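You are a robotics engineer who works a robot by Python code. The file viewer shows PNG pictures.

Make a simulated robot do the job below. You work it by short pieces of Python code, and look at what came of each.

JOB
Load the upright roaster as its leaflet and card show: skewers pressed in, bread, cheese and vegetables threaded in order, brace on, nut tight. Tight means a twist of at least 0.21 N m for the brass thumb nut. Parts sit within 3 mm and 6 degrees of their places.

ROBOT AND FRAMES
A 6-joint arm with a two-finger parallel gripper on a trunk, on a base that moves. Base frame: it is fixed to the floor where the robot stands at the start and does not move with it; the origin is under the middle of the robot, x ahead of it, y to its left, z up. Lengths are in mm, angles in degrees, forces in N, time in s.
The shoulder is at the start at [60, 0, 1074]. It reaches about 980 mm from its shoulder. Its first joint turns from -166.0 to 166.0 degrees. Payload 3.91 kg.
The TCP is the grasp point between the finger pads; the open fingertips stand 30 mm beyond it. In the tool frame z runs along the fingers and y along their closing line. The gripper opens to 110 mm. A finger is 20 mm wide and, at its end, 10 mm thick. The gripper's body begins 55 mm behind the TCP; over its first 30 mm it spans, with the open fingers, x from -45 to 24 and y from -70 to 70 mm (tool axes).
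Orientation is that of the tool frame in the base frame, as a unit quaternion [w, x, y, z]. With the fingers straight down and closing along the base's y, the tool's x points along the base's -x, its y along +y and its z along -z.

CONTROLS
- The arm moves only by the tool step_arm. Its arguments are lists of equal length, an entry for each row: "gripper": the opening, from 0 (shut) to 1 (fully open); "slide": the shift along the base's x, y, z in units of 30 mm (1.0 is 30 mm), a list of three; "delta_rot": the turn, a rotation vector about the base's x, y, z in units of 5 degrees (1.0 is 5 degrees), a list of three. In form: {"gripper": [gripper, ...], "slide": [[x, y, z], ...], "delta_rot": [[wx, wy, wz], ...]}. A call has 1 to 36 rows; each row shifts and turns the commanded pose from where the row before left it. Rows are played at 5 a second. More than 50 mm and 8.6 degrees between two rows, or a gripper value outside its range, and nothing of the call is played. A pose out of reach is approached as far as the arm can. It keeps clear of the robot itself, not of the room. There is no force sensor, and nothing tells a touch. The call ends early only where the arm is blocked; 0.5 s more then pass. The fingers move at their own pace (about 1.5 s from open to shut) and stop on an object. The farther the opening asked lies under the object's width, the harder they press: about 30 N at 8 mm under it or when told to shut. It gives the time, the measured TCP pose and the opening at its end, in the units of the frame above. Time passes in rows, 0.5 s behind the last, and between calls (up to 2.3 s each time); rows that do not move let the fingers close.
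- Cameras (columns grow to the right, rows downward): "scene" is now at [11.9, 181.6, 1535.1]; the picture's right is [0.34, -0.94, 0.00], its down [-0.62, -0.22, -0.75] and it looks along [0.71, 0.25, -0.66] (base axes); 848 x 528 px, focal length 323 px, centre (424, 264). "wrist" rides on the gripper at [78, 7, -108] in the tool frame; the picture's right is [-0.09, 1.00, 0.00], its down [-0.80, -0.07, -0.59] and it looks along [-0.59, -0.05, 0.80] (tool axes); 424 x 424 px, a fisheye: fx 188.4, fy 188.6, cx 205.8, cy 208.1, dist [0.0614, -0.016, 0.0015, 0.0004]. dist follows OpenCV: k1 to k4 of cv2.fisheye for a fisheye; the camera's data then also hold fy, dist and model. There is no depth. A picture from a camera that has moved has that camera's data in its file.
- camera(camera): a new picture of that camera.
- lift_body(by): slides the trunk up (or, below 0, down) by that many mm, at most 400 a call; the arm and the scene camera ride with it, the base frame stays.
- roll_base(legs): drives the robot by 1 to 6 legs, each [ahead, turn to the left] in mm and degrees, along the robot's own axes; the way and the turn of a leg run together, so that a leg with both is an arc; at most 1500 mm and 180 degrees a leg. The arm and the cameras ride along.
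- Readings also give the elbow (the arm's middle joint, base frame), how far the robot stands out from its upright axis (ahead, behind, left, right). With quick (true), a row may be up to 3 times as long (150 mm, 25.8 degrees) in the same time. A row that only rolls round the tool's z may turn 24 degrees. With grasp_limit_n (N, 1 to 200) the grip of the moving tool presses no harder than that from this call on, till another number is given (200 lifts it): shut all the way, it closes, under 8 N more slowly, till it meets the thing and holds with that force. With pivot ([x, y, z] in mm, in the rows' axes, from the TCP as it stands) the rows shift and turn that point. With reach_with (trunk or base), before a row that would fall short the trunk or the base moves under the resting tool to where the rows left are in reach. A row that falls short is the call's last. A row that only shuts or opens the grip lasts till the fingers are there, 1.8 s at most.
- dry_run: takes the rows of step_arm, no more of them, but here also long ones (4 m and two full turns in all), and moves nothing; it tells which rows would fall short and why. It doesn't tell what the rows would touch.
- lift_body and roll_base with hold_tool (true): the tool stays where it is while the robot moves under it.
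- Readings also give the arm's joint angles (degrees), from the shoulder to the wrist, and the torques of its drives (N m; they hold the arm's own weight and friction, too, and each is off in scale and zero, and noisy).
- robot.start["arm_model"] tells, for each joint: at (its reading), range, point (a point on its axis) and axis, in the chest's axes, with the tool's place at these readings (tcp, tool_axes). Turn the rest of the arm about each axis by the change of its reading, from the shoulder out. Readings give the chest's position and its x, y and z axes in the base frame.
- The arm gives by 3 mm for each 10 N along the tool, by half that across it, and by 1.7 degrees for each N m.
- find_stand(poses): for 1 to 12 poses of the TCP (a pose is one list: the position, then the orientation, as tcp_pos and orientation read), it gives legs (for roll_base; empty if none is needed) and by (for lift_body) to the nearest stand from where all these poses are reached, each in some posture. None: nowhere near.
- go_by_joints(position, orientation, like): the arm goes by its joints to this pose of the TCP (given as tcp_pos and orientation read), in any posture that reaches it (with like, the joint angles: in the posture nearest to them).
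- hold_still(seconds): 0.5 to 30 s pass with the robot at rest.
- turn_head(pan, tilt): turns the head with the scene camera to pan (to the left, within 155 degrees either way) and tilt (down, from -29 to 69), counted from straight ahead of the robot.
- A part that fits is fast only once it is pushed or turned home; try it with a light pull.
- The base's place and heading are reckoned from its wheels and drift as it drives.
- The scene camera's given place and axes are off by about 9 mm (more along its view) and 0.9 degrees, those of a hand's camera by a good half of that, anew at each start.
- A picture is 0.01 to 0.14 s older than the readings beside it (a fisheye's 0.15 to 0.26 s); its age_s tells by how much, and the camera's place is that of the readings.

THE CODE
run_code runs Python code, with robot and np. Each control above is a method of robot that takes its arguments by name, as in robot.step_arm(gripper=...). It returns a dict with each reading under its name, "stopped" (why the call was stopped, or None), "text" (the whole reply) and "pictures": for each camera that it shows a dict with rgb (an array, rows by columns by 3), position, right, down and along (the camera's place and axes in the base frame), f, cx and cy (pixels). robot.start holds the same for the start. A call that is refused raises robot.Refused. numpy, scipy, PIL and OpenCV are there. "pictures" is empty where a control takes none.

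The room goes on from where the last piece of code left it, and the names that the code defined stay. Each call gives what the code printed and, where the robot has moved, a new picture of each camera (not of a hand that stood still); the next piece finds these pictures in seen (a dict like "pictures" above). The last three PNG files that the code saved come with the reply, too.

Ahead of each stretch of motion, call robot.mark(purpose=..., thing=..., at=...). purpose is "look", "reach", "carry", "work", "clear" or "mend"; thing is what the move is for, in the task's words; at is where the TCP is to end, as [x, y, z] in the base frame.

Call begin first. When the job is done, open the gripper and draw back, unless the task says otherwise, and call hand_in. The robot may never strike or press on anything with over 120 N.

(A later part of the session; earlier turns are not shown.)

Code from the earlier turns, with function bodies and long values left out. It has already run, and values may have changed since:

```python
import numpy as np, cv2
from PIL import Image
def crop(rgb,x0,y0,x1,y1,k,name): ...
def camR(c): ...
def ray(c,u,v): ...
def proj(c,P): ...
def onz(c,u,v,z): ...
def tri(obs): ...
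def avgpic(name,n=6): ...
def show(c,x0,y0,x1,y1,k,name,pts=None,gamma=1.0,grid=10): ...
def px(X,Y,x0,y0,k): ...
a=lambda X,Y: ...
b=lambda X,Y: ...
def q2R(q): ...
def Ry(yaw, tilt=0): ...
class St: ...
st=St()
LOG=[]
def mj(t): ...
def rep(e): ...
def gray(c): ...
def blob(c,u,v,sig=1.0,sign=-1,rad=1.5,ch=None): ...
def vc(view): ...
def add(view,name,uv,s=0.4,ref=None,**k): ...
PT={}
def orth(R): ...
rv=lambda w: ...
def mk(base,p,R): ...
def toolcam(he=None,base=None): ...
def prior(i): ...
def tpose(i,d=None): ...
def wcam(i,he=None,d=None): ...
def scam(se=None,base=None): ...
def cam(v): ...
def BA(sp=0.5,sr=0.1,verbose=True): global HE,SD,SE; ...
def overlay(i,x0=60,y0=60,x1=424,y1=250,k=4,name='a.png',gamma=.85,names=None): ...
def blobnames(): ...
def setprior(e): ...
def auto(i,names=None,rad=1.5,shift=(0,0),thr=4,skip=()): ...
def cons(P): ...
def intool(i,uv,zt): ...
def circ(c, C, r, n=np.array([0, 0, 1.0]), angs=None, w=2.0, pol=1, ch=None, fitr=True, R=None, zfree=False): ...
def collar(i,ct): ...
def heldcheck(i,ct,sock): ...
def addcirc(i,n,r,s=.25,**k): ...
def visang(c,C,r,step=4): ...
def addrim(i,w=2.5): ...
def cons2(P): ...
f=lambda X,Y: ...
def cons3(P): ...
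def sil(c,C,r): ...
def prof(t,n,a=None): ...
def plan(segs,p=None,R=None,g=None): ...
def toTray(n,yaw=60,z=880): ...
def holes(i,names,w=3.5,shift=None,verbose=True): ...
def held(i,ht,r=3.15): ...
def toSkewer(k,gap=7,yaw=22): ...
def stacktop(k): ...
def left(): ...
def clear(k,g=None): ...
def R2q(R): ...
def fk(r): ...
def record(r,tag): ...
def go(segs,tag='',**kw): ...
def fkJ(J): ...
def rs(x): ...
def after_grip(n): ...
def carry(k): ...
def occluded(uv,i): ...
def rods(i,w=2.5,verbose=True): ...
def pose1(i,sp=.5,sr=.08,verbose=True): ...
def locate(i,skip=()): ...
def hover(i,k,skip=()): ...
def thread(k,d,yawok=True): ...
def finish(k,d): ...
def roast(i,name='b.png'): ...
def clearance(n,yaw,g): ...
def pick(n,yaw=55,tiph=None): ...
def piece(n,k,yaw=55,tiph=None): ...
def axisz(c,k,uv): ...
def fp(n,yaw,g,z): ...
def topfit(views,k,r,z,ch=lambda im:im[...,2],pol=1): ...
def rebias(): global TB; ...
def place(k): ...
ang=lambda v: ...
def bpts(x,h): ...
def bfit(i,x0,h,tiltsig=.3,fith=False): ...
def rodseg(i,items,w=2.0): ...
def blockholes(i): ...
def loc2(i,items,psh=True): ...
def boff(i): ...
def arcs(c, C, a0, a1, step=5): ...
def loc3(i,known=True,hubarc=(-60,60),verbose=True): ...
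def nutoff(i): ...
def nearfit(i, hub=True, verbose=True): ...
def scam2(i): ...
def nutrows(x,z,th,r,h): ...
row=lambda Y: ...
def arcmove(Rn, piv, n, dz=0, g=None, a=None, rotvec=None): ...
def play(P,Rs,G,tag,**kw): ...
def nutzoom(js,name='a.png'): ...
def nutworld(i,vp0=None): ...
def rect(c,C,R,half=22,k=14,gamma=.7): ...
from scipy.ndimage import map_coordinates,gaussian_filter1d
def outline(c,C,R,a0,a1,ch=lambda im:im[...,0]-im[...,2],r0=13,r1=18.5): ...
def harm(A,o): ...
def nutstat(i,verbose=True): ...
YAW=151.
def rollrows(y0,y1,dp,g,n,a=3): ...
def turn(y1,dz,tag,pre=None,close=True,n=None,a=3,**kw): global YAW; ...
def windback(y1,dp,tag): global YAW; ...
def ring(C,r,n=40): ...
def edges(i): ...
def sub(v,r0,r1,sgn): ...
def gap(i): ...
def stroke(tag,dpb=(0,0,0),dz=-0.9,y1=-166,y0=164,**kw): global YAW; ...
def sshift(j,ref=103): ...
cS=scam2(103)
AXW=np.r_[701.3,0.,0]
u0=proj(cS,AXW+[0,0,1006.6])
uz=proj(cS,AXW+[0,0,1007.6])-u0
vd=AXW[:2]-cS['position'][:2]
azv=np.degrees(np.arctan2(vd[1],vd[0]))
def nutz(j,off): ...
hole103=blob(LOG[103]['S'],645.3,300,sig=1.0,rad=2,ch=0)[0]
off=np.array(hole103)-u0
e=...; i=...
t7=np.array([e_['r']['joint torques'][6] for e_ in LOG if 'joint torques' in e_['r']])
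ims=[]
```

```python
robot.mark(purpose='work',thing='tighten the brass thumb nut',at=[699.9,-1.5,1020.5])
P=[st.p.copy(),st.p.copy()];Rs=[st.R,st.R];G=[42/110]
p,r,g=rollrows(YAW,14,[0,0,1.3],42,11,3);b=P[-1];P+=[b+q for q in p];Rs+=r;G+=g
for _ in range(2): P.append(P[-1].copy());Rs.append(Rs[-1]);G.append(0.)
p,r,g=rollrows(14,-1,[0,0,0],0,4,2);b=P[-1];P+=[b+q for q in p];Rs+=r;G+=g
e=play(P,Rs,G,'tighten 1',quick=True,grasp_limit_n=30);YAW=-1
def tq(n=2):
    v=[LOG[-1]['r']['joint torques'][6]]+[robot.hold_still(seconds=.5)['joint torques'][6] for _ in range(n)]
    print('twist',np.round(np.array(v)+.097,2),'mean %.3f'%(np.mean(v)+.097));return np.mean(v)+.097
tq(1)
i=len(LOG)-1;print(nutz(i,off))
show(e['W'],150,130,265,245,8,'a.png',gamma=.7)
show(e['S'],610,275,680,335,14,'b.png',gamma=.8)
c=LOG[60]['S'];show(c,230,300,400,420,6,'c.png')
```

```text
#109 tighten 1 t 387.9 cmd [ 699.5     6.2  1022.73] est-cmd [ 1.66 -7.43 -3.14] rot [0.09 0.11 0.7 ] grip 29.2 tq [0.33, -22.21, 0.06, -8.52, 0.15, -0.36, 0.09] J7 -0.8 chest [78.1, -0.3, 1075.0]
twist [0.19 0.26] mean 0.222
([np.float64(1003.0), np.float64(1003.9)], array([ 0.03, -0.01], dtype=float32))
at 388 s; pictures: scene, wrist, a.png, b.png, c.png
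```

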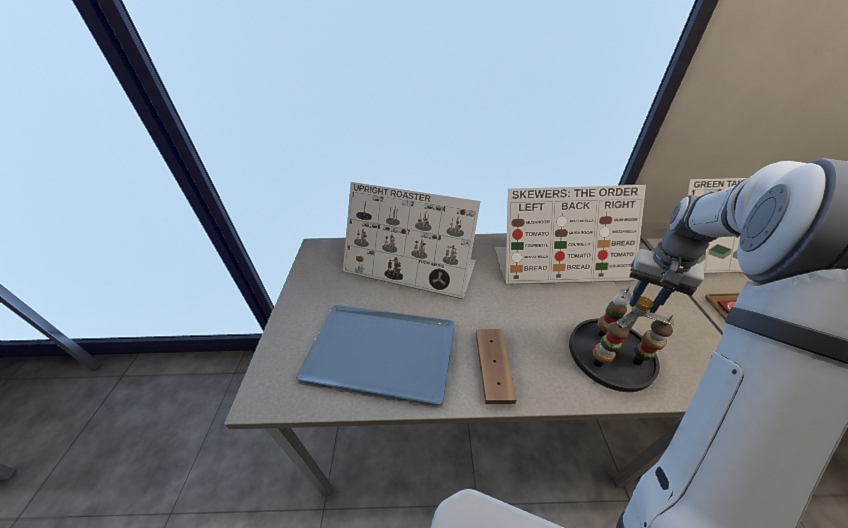

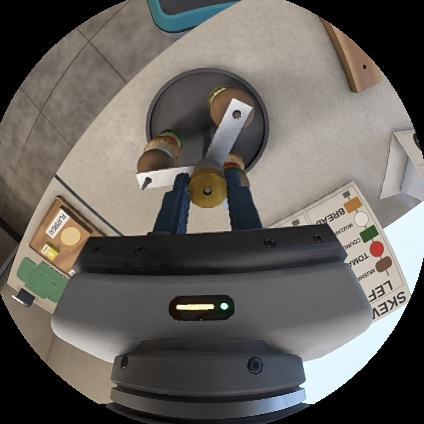

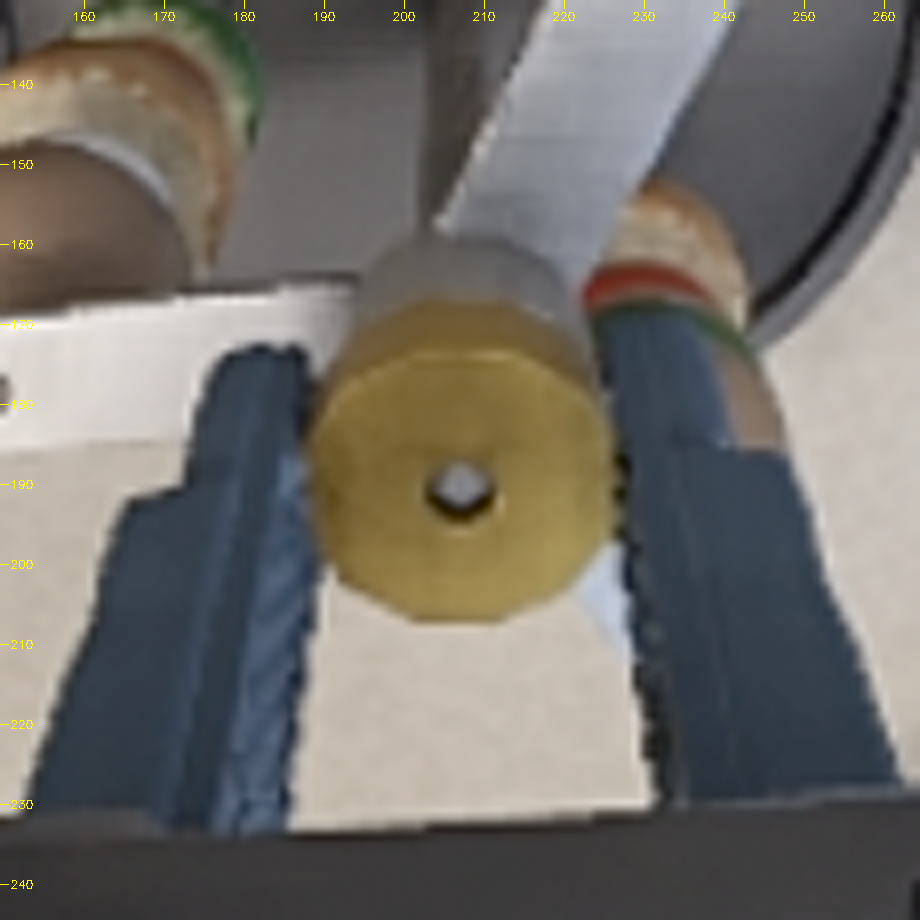

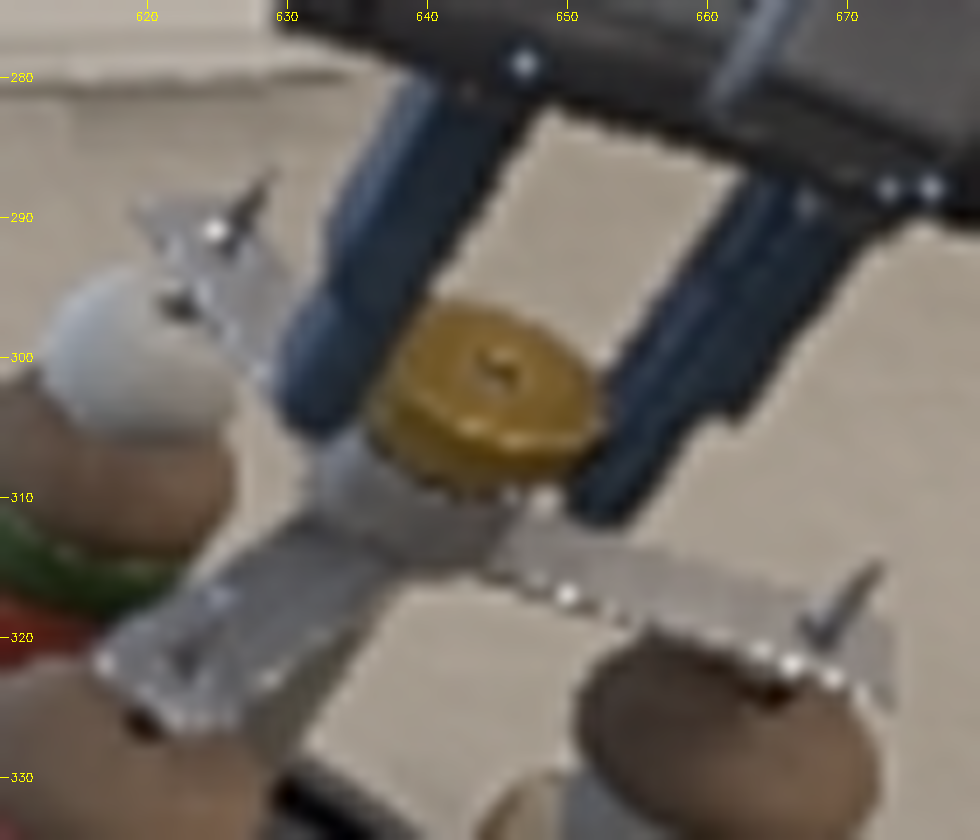

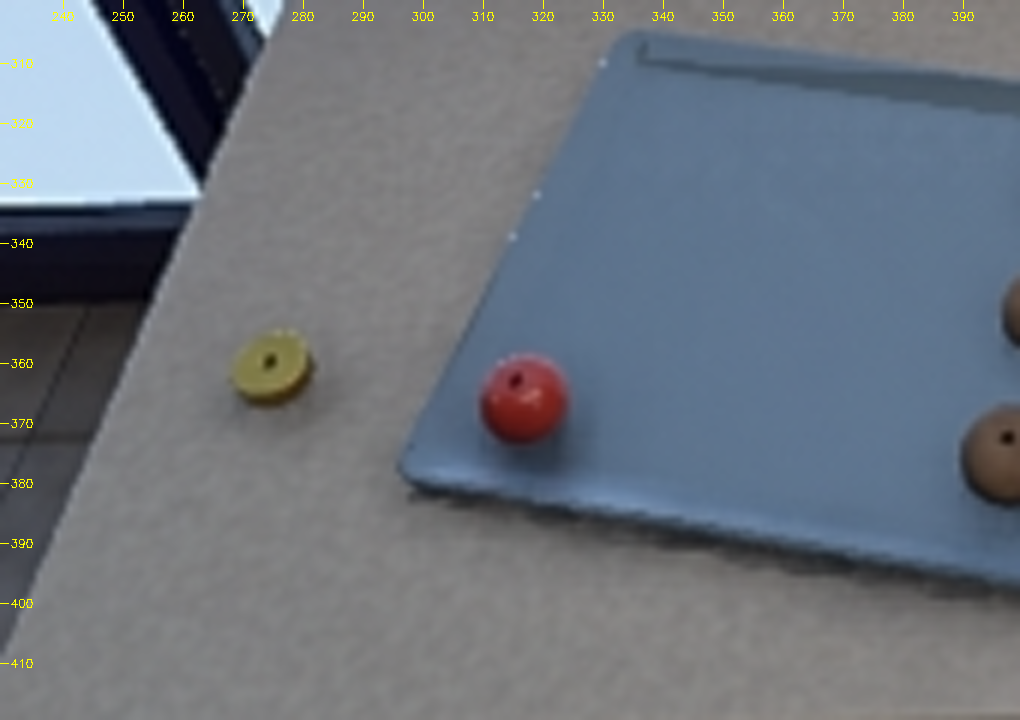

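```python
robot.mark(purpose='work',thing='tighten the brass thumb nut',at=[701.0,-1.3,1019.6])
e=turn(-15,0,'tighten 2',close=False,n=4,a=2)
tq(3)
i=len(LOG)-1;print(nutz(i,off))
show(e['W'],150,130,265,245,8,'a.png',gamma=.7)
show(e['S'],610,275,680,335,14,'b.png',gamma=.8)
```

```text
#110 tighten 2 t 389.6 cmd [ 699.5     6.2  1022.73] est-cmd [ 0.87 -7.72 -3.52] rot [0.12 0.19 0.52] grip 29.2 tq [-0.98, -22.19, -0.03, -8.04, 0.83, -0.17, 0.21] J7 13.4 chest [78.2, -0.5, 1075.0]
twist [0.31 0.18 0.15 0.1 ] mean 0.182
([np.float64(1002.9), np.float64(1003.9)], array([-0.1 , -0.04], dtype=float32))
at 391 s; pictures: scene, wrist, a.png, b.png
```

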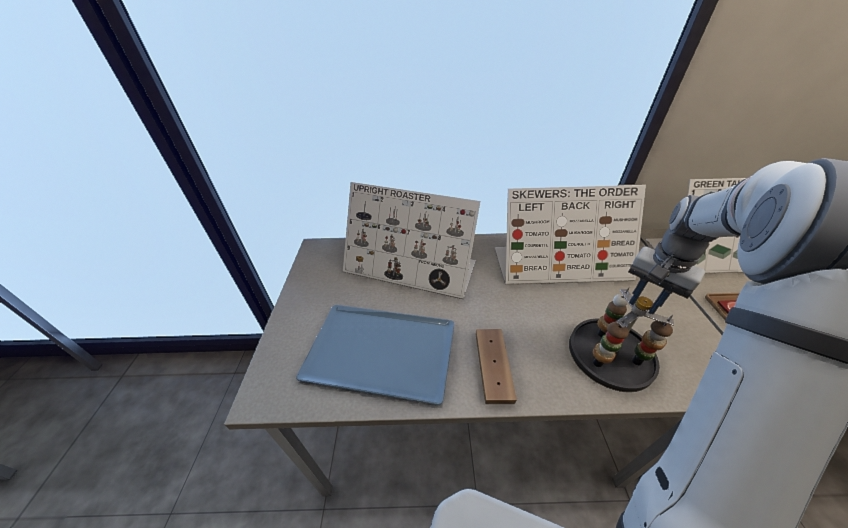

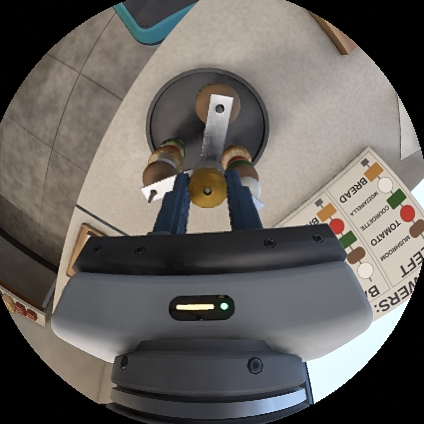

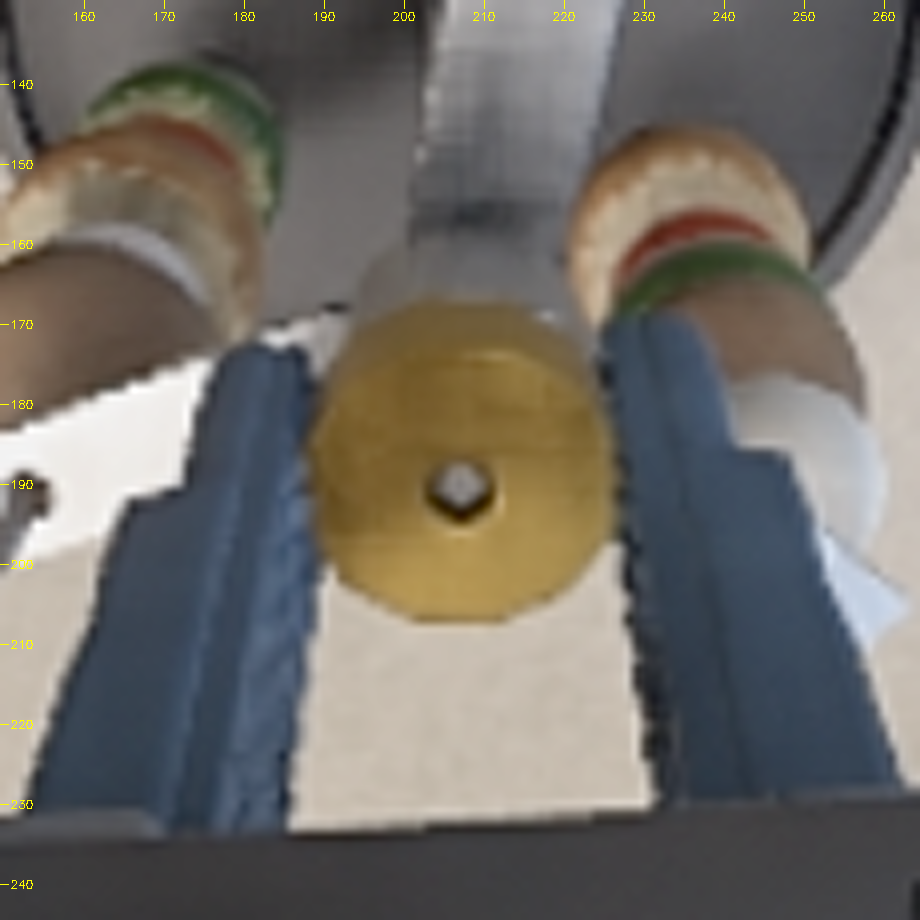

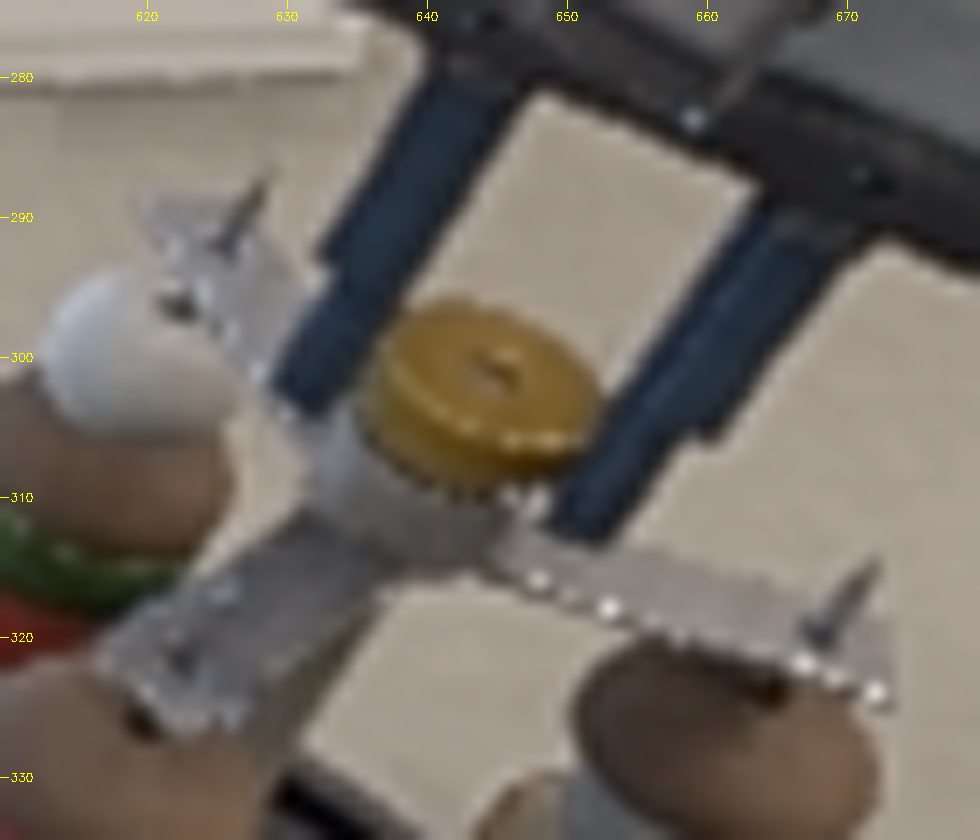

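```python
Sn=avgpic('scene',6);Wn=avgpic('wrist',4)
def shift(A,B,x0,y0,x1,y1):
    a=A['rgb'].astype(np.float32).mean(2)[y0:y1,x0:x1];b=B['rgb'].astype(np.float32).mean(2)[y0:y1,x0:x1]
    w=np.eye(2,3,dtype=np.float32);cv2.findTransformECC(a,b,w,cv2.MOTION_TRANSLATION,(3,200,1e-6),None,1);return w[:,2].round(2)
ref=LOG[105]['S']
boxes=dict(card=(510,215,600,275),rack=(470,325,520,405),Lfood=(590,335,625,368),Rfood=(632,335,668,368),Bfood=(596,305,612,332),rimL=(565,330,590,375),rimB=(600,375,650,395))
for nm,B in [(str(j),LOG[j]['S']) for j in (92,103,107,108,109,110)]+[('now',Sn)]:
    print(nm,{k:tuple(map(float,shift(ref,B,*v))) for k,v in boxes.items()}.__repr__().replace('000000',''))
for k in 'LRB':
    q=PT['sock'+k]+[0,0,35];c0=PT['psh']*[1,1,0];print(k,'px per deg cw',(proj(cS,rv([0,0,-1])@(q-c0)+c0)-proj(cS,q)).round(2))
ims=[cv2.resize(x['rgb'][275:400,560:690].astype(np.uint8),None,fx=7,fy=7,interpolation=cv2.INTER_CUBIC) for x in (LOG[105]['S'],Sn)]
Image.fromarray(np.hstack(ims)).save('a.png')
ims=[cv2.resize(x['rgb'][60:230,130:285].astype(np.uint8),None,fx=6,fy=6,interpolation=cv2.INTER_CUBIC) for x in (LOG[110]['W'],Wn)]
Image.fromarray(np.hstack(ims)).save('b.png')
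for j in (108,109,110): print(LOG[j]['r'])
```

```text
92 {'card': (-0.0, -0.009999999776482582), 'rack': (-0.019999999552965164, 0.009999999776482582), 'Lfood': (-0.07029802322, -0.019999999552965164), 'Rfood': (0.019999999552965164, 0.009999999776482582), 'Bfood': (0.0, 0.05074505806), 'rimL': (-0.03999999910593033, -0.009999999776482582), 'rimB': (-0.009999999776482582, -0.019999999552965164)}
103 {'card': (-0.009999999776482582, -0.019999999552965164), 'rack': (-0.03999999910593033, 0.019999999552965164), 'Lfood': (-0.05999999865889549, 0.009999999776482582), 'Rfood': (0.019999999552965164, -0.009999999776482582), 'Bfood': (-0.0, -0.0), 'rimL': (-0.05074505806, -0.009999999776482582), 'rimB': (-0.009999999776482582, 0.009999999776482582)}
107 {'card': (-0.009999999776482582, 0.0), 'rack': (-0.029999999329447746, 0.009999999776482582), 'Lfood': (-0.03999999910593033, -0.0), 'Rfood': (-0.019999999552965164, 0.05074505806), 'Bfood': (0.0, -0.019999999552965164), 'rimL': (0.0, 0.029999999329447746), 'rimB': (0.009999999776482582, -0.009999999776482582)}
108 {'card': (0.009999999776482582, 0.009999999776482582), 'rack': (-0.019999999552965164, 0.029999999329447746), 'Lfood': (-0.0, -0.009999999776482582), 'Rfood': (0.029999999329447746, 0.05074505806), 'Bfood': (0.019999999552965164, -0.029999999329447746), 'rimL': (0.029999999329447746, 0.05074505806), 'rimB': (0.05999999865889549, 0.009999999776482582)}
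109 {'card': (-0.019999999552965164, -0.029999999329447746), 'rack': (-0.0, 0.019999999552965164), 'Lfood': (-0.05074505806, -0.0), 'Rfood': (-0.0, 0.03999999910593033), 'Bfood': (0.0, -0.0), 'rimL': (-0.019999999552965164, 0.05999999865889549), 'rimB': (0.029999999329447746, 0.0)}
110 {'card': (-0.05999999865889549, -0.03999999910593033), 'rack': (-0.11999999731779099, 0.029999999329447746), 'Lfood': (-0.11999999731779099, -0.009999999776482582), 'Rfood': (-0.10999999940395355, -0.05074505806), 'Bfood': (-0.07999999821186066, 0.009999999776482582), 'rimL': (-0.07029802322, 0.029999999329447746), 'rimB': (-0.09357627869, -0.019999999552965164)}
now {'card': (-0.05999999865889549, -0.019999999552965164), 'rack': (-0.12999999523162842, 0.009999999776482582), 'Lfood': (-0.15596046448, -0.05074505806), 'Rfood': (-0.14059604645, -0.05074505806), 'Bfood': (-0.07029802322, -0.009999999776482582), 'rimL': (-0.05074505806, 0.05999999865889549), 'rimB': (-0.05999999865889549, -0.009999999776482582)}
L px per deg cw [-0.37 -0.3 ]
R px per deg cw [-0.01  0.32]
B px per deg cw [ 0.38 -0.01]
{'stopped': None, 'time_s': 381.9, 'tcp_pos': [700.8, -1.9, 1019.5], 'orientation': [0.0, 0.992, 0.122, 0.0], 'grip_width': 29.4, 'joint angles': [10.0, 30.6, 0.0, 93.6, 0.0, 55.9, 164.8], 'joint torques': [0.14, -20.15, -0.05, -7.68, -0.01, 0.09, 0.05], 'elbow': [372.9, 1.3, 1400.7], "joints allow a turn about the tool's z of": [0.0, -330.0], 'trunk travel left (down, up)': [-499.0, 111.0], 'robot x, y, heading': [83.5, -1.1, 9.0], 'stands out': [717.0, 260.0, 269.0, 263.0], 'chest position': [77.9, -0.3, 1075.0], 'chest axes': [[0.9878, 0.1556, 0.0], [-0.1556, 0.9878, 0.0], [0.0, 0.0, 1.0]], 'head pan, tilt': [19.7, 41.2]}
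{'stopped': None, 'time_s': 387.9, 'tcp_pos': [701.2, -2.0, 1019.9], 'orientation': [-0.001, 0.003, 1.0, 0.001], 'grip_width': 29.2, 'joint angles': [10.0, 30.6, 0.0, 93.4, 0.1, 56.1, -0.8], 'joint torques': [0.33, -22.21, 0.06, -8.52, 0.15, -0.36, 0.09], 'elbow': [372.9, 1.3, 1400.7], "joints allow a turn about the tool's z of": [170.0, -170.0], 'trunk travel left (down, up)': [-499.0, 111.0], 'robot x, y, heading': [83.5, -1.1, 9.0], 'stands out': [666.0, 260.0, 269.0, 263.0], 'chest position': [78.1, -0.3, 1075.0], 'chest axes': [[0.9878, 0.1556, -0.0002], [-0.1556, 0.9878, 0.0], [0.0002, 0.0, 1.0]], 'head pan, tilt': [19.7, 41.2]}
{'stopped': None, 'time_s': 389.6, 'tcp_pos': [701.1, -2.2, 1019.9], 'orientation': [-0.002, 0.126, 0.992, 0.001], 'grip_width': 29.2, 'joint angles': [10.0, 30.6, 0.0, 93.5, 0.1, 56.1, 13.4], 'joint torques': [-0.98, -22.19, -0.03, -8.04, 0.83, -0.17, 0.21], 'elbow': [372.9, 1.3, 1400.7], "joints allow a turn about the tool's z of": [150.0, -180.0], 'trunk travel left (down, up)': [-499.0, 111.0], 'robot x, y, heading': [83.5, -1.1, 9.0], 'stands out': [666.0, 260.0, 268.0, 263.0], 'chest position': [78.2, -0.5, 1075.0], 'chest axes': [[0.9878, 0.1556, -0.0003], [-0.1556, 0.9878, 0.0003], [0.0003, -0.0003, 1.0]], 'head pan, tilt': [19.7, 41.2]}
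at 391 s; pictures: a.png, b.png
```

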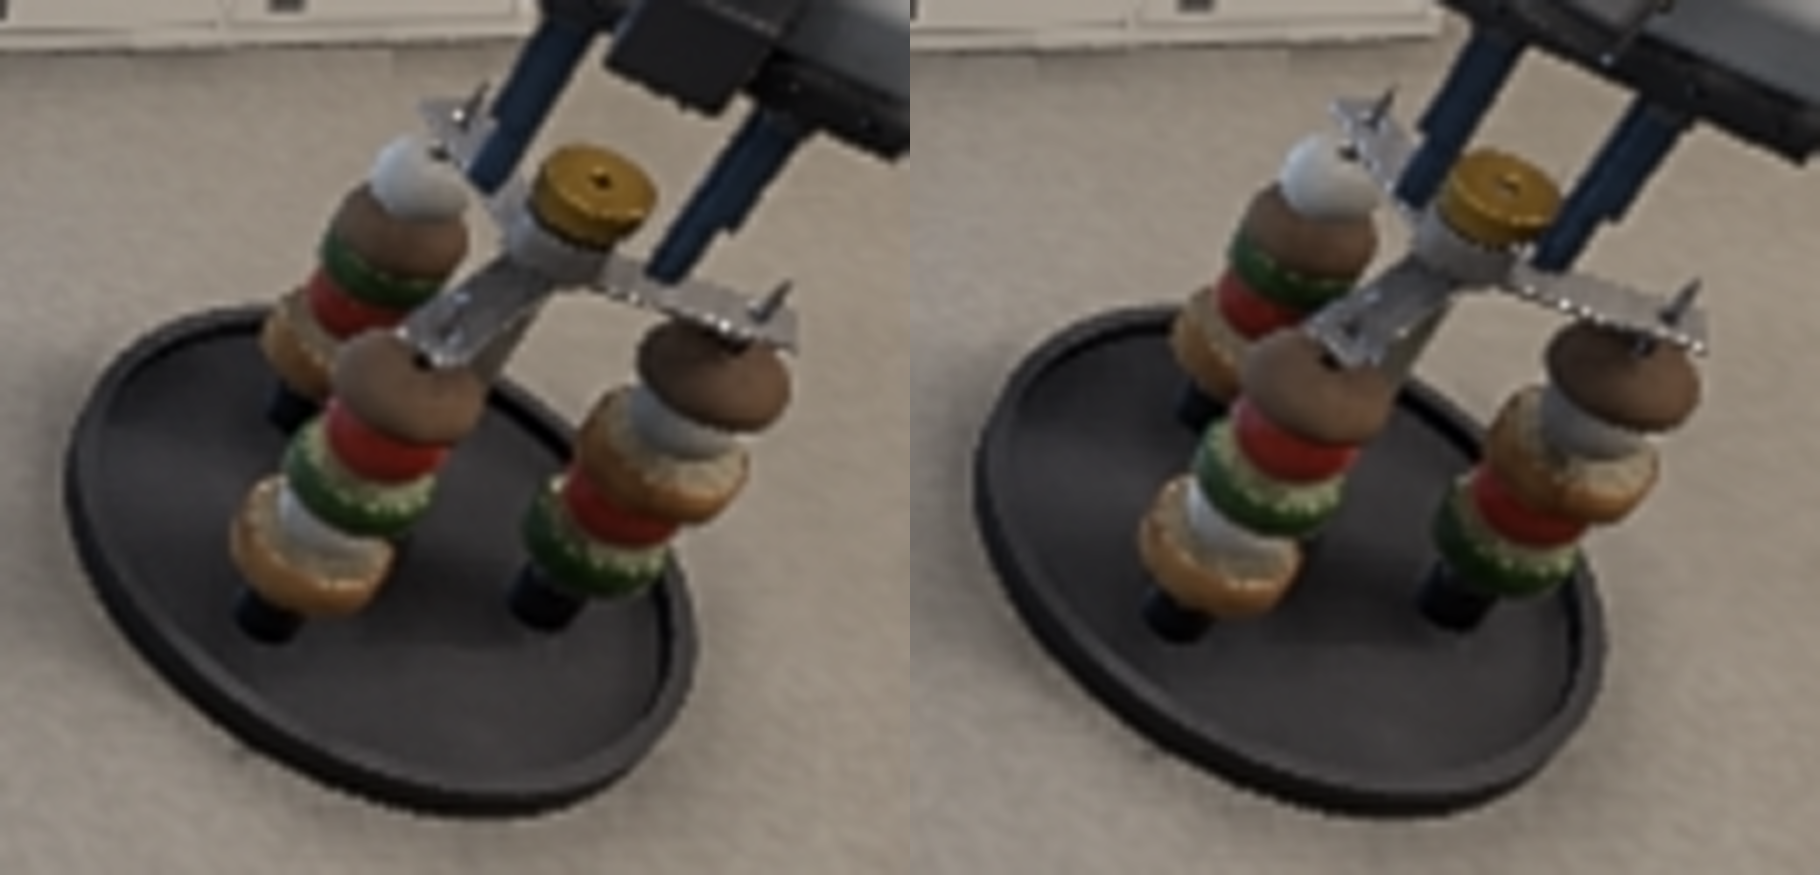

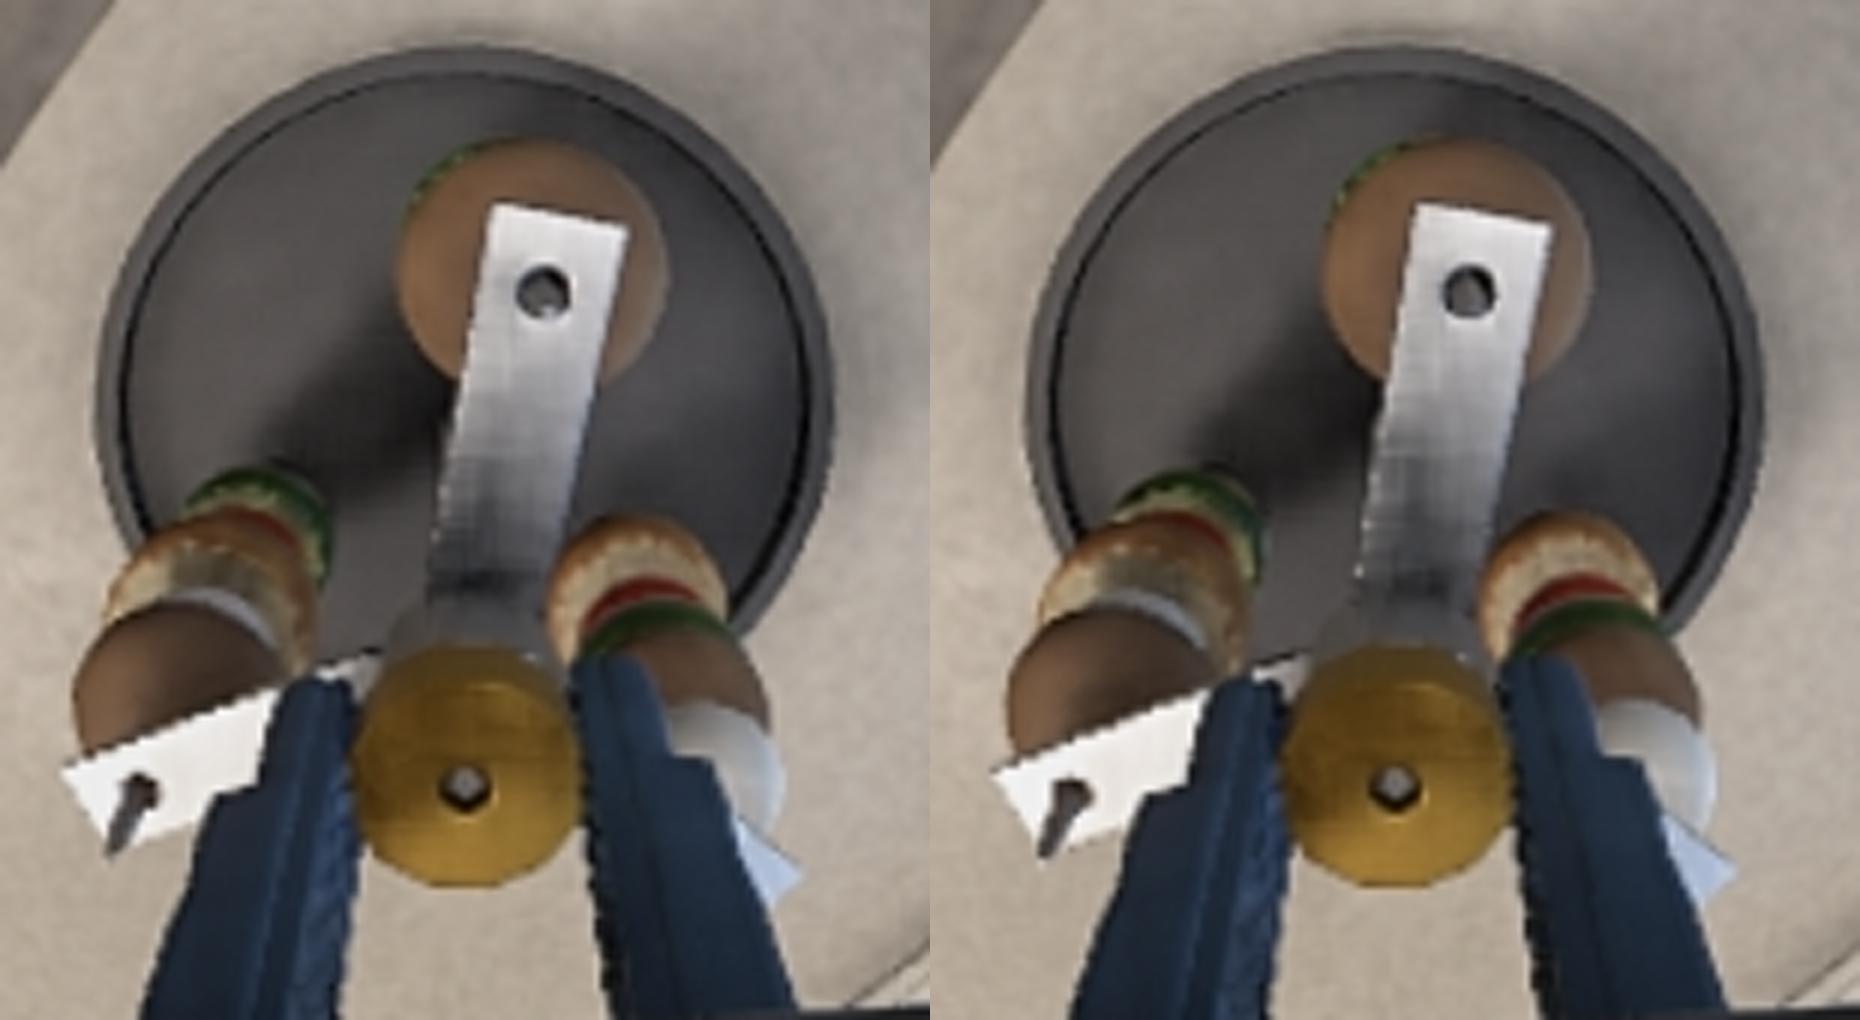

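```python
robot.mark(purpose='work',thing='tighten the brass thumb nut',at=[700.6,-1.3,1019.2])
P=[st.p.copy()];Rs=[st.R];G=[]
p,r,g=rollrows(YAW,-27,[0,.3,-1.2],0,5,2);P+=[st.p+q for q in p];Rs+=r;G+=g
e=play(P,Rs,G,'tighten 3');YAW=-27
print('twist at stop',e['r']['joint torques'][6]+.097)
for _ in range(2):
    r=robot.hold_still(seconds=.5);print(r['time_s'],round(r['joint torques'][6]+.097,2),r['joint torques'],r['joint angles'][6],r['grip_width'],r['tcp_pos'])
Sn=avgpic('scene',6)
print({k:[round(float(t),2) for t in shift(ref,Sn,*v)] for k,v in boxes.items()})
i=len(LOG)-1;print(nutz(i,off))
show(e['W'],150,130,265,245,8,'a.png',gamma=.7)
show(Sn,610,275,680,335,14,'b.png',gamma=.8)
```

```text
#111 tighten 3 t 392.3 cmd [ 699.5     6.5  1021.53] est-cmd [ 1.22 -8.36 -1.93] rot [0.08 0.07 0.45] grip 29.1 tq [0.03, -20.26, -0.03, -8.08, 0.03, 0.1, 0.14] J7 25.4 chest [77.9, -0.3, 1075.0]
twist at stop 0.23700000000000002
392.8 0.15 [0.13, -20.49, -0.04, -7.49, 0.09, -0.35, 0.05] 25.6 29.3 [701.1, -2.3, 1019.9]
393.3 0.08 [0.16, -20.7, -0.02, -7.71, 0.08, -0.13, -0.02] 25.7 29.3 [701.1, -2.3, 1019.9]
{'card': [-0.0, 0.0], 'rack': [-0.02, -0.03], 'Lfood': [-0.07, 0.0], 'Rfood': [-0.03, -0.05], 'Bfood': [-0.01, -0.04], 'rimL': [-0.03, 0.03], 'rimB': [-0.03, -0.03]}
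([np.float64(1003.3), np.float64(1004.2)], array([-0.12,  0.02], dtype=float32))
at 393 s; pictures: scene, wrist, a.png, b.png
```

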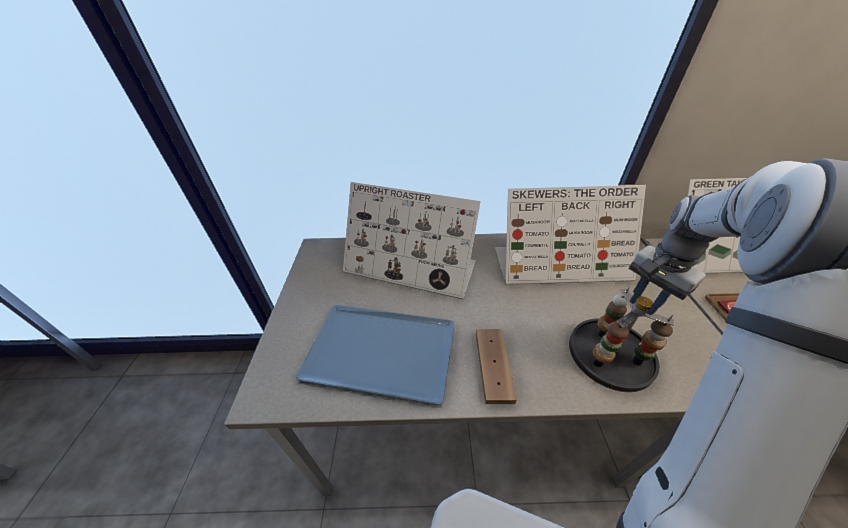

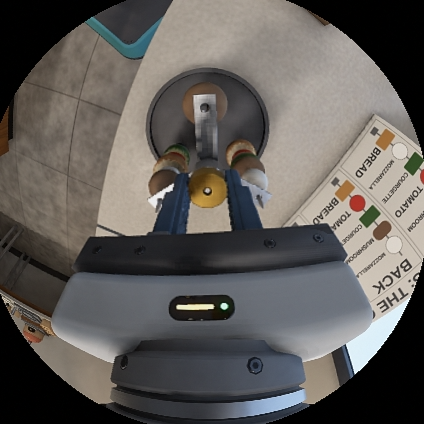

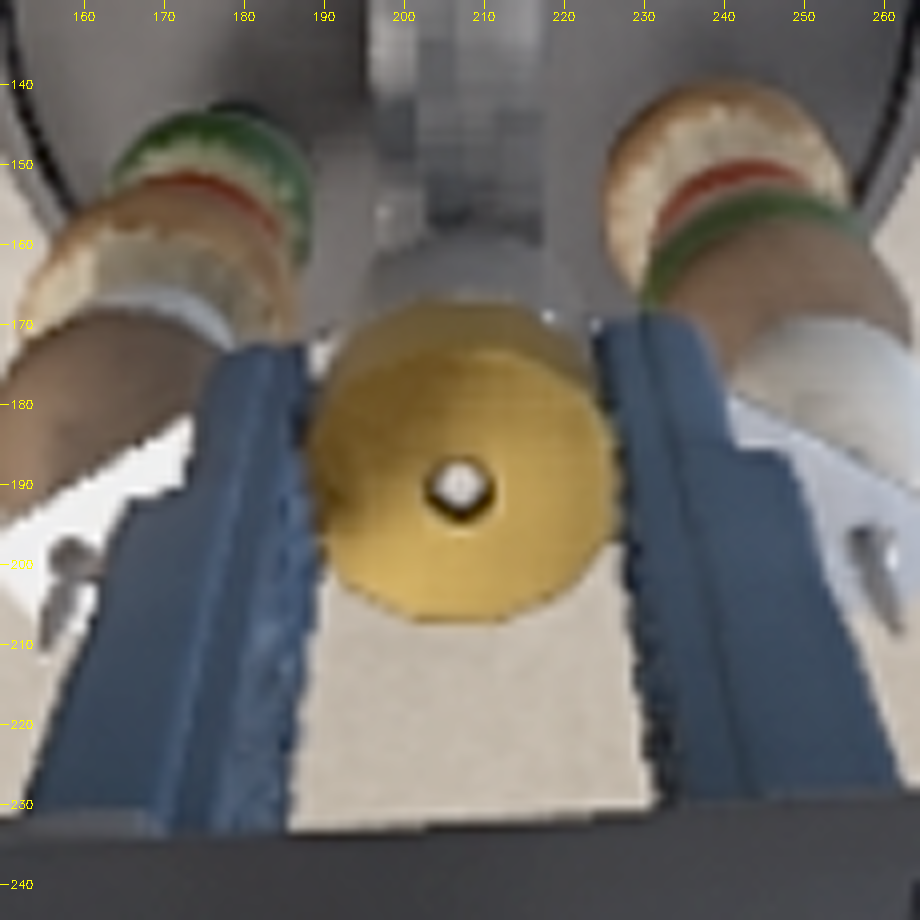

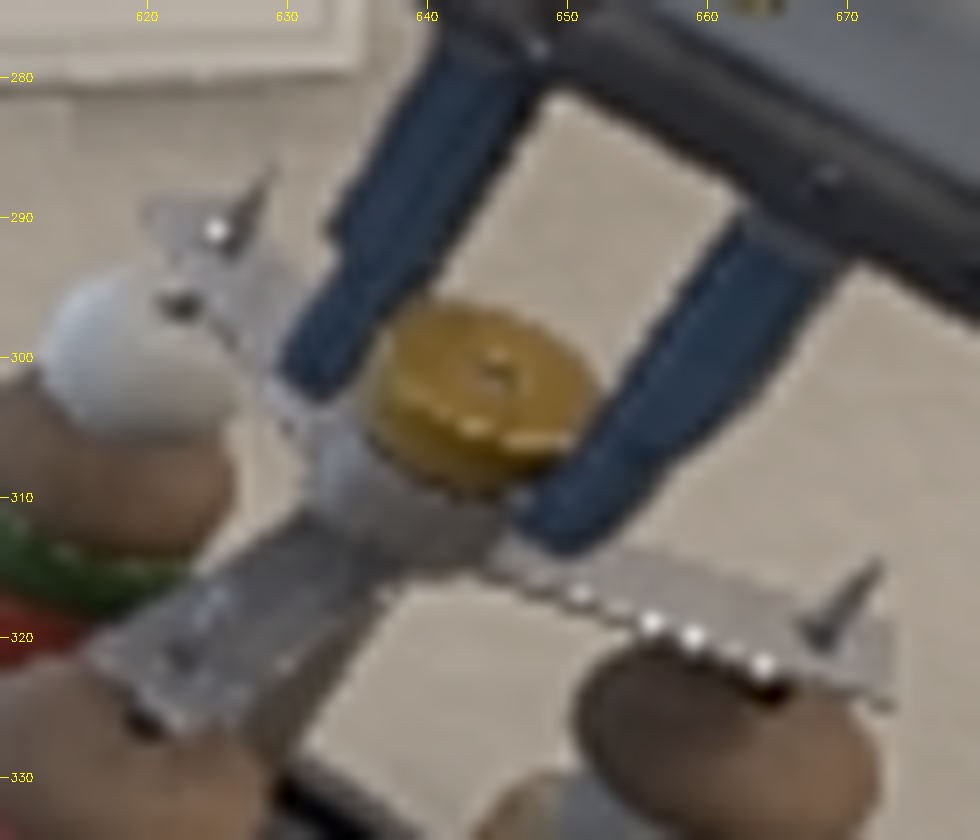

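```python
robot.mark(purpose='work',thing='tighten the brass thumb nut',at=[700.7,-1.9,1019.4])
P=[st.p.copy()];Rs=[st.R];G=[];y=YAW
for d,dz in zip([3,5.5,5.5,6],[-.4,-.6,-.7,-.7]):
    y-=d;P.append(st.p+[0,0,dz]);Rs.append(Ry(y));G.append(0.)
e=play(P,Rs,G,'tighten 4');YAW=y
print('twist at stop',e['r']['joint torques'][6]+.097,'J7 lag',-(y+1)-e['r']['joint angles'][6])
for _ in range(2):
    r=robot.hold_still(seconds=.5);print(r['time_s'],round(r['joint torques'][6]+.097,2),r['joint torques'],r['joint angles'][6],r['grip_width'],r['tcp_pos'])
Sn=avgpic('scene',6)
print({k:[round(float(t),2) for t in shift(ref,Sn,*v)] for k,v in boxes.items()})
i=len(LOG)-1;print(nutz(i,off))
show(e['W'],150,130,265,245,8,'a.png',gamma=.7)
show(Sn,610,275,680,335,14,'b.png',gamma=.8)
```

```text
#112 tighten 4 t 394.4 cmd [ 699.5     6.5  1020.83] est-cmd [ 1.04 -8.25 -1.14] rot [0.11 0.08 0.68] grip 29.3 tq [0.29, -19.45, -0.04, -6.78, 0.16, -0.14, 0.25] J7 45.1 chest [77.8, -0.3, 1075.0]
twist at stop 0.347 J7 lag 0.8999999999999986
394.9 0.25 [0.14, -18.87, 0.04, -7.16, 0.06, 0.19, 0.15] 45.6 29.3 [700.8, -2.4, 1021.5]
395.4 0.17 [0.25, -18.71, 0.0, -6.95, 0.16, 0.16, 0.07] 45.7 29.3 [700.8, -2.4, 1021.5]
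{'card': [-0.03, 0.02], 'rack': [0.01, -0.03], 'Lfood': [-0.1, -0.06], 'Rfood': [-0.02, -0.01], 'Bfood': [-0.02, -0.02], 'rimL': [-0.04, -0.02], 'rimB': [-0.02, -0.04]}
([np.float64(1003.2), np.float64(1004.1)], array([-0.13,  0.01], dtype=float32))
at 395 s; pictures: scene, wrist, a.png, b.png
```

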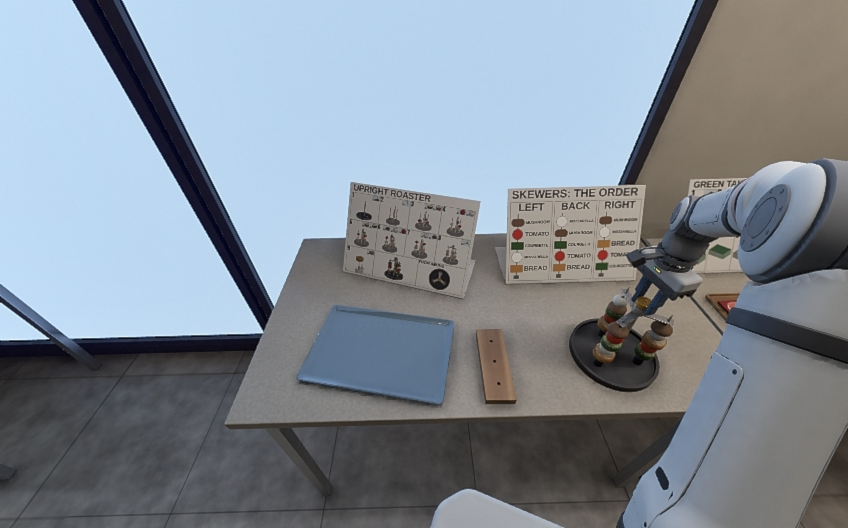

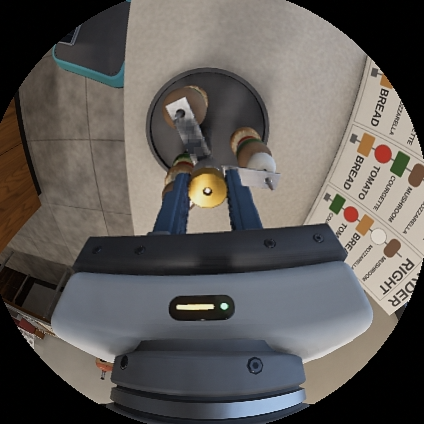

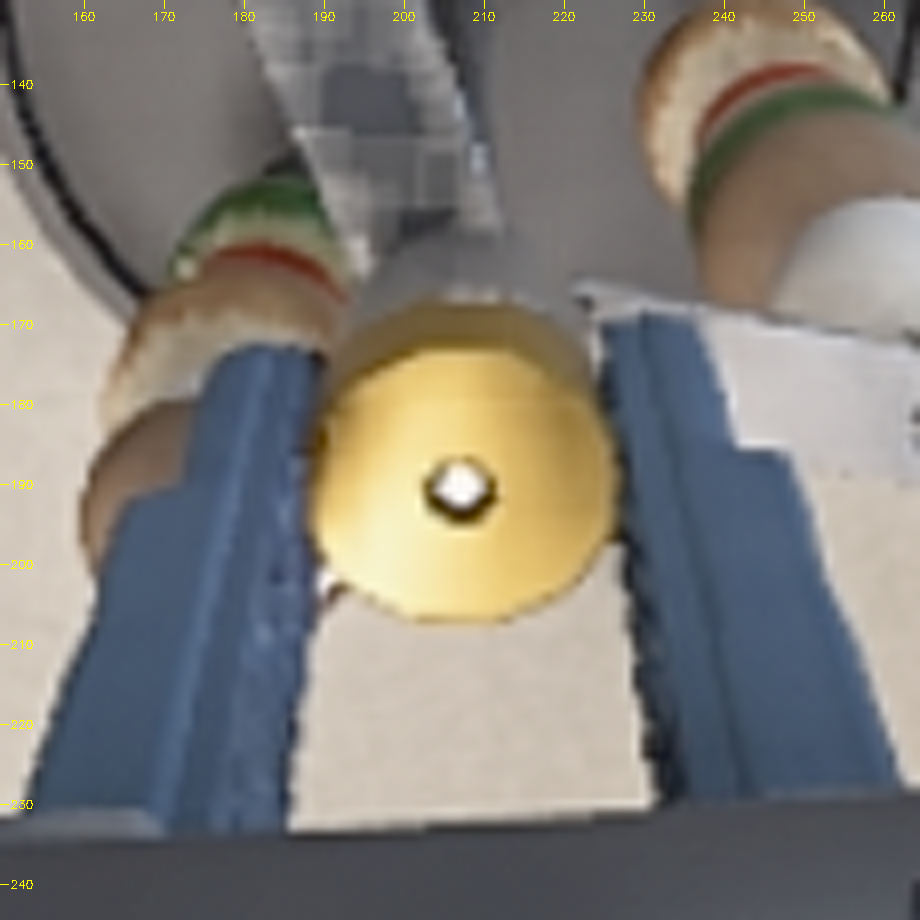

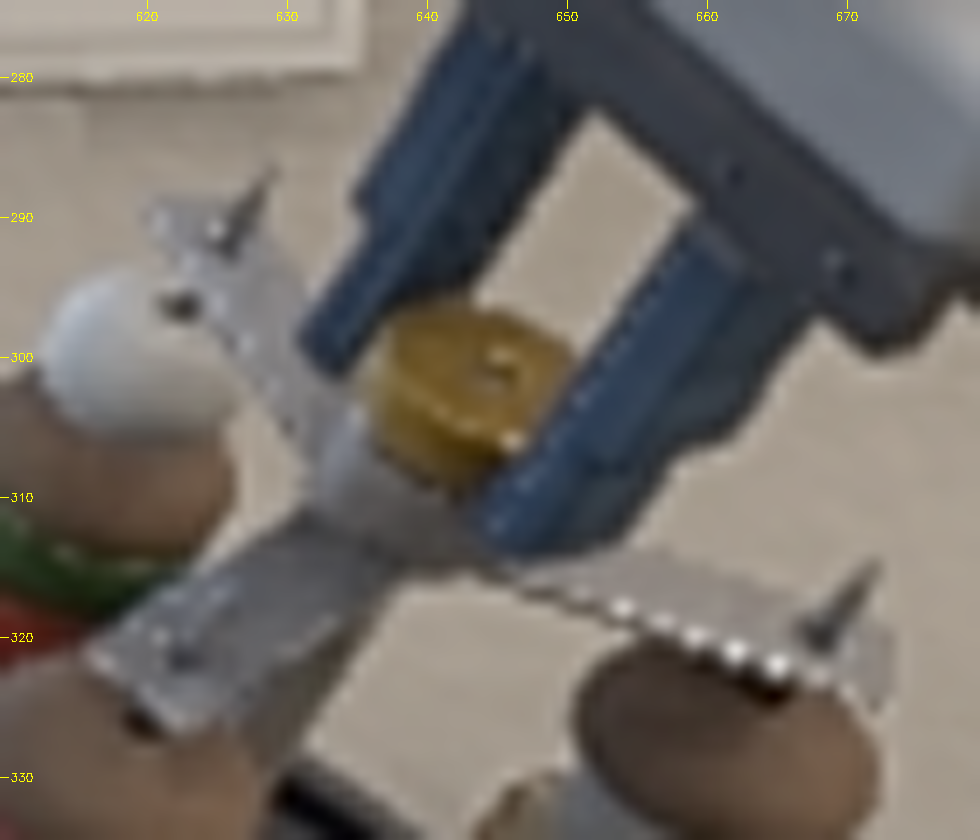

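```python
robot.mark(purpose='clear',thing='brass thumb nut and loaded roaster',at=[620.0,0.0,1125.0])
e=go([dict(g=44,n=1),dict(d=[0,0,50],n=5,a=2),dict(p=[620,8,1126],R=Ry(-10),g=110,n=9,ov=2)],'clear nut')
Sn=avgpic('scene',8)
print({k:[round(float(t),2) for t in shift(ref,Sn,*v)] for k,v in boxes.items()})
print(nutz(len(LOG)-1,off))
show(Sn,560,275,690,400,8,'a.png',gamma=.75)
show(e['W'],130,110,290,270,6,'b.png',gamma=.75)
```

```text
#113 clear nut t 398.7 cmd [ 620.    8. 1126.] est-cmd [ 0.02 -7.69 -3.22] rot [-0.02 -0.23  0.01] grip 109.8 tq [0.51, -14.89, 0.02, -8.42, -0.06, 0.14, -0.06] chest [77.9, -0.3, 1075.0]
{'card': [-0.01, 0.01], 'rack': [-0.02, 0.05], 'Lfood': [-0.07, -0.11], 'Rfood': [0.03, -0.0], 'Bfood': [-0.01, 0.02], 'rimL': [-0.02, 0.08], 'rimB': [-0.02, -0.03]}
([np.float64(1003.3), np.float64(1004.4)], array([-0.08,  0.01], dtype=float32))
at 399 s; pictures: scene, wrist, a.png, b.png
```

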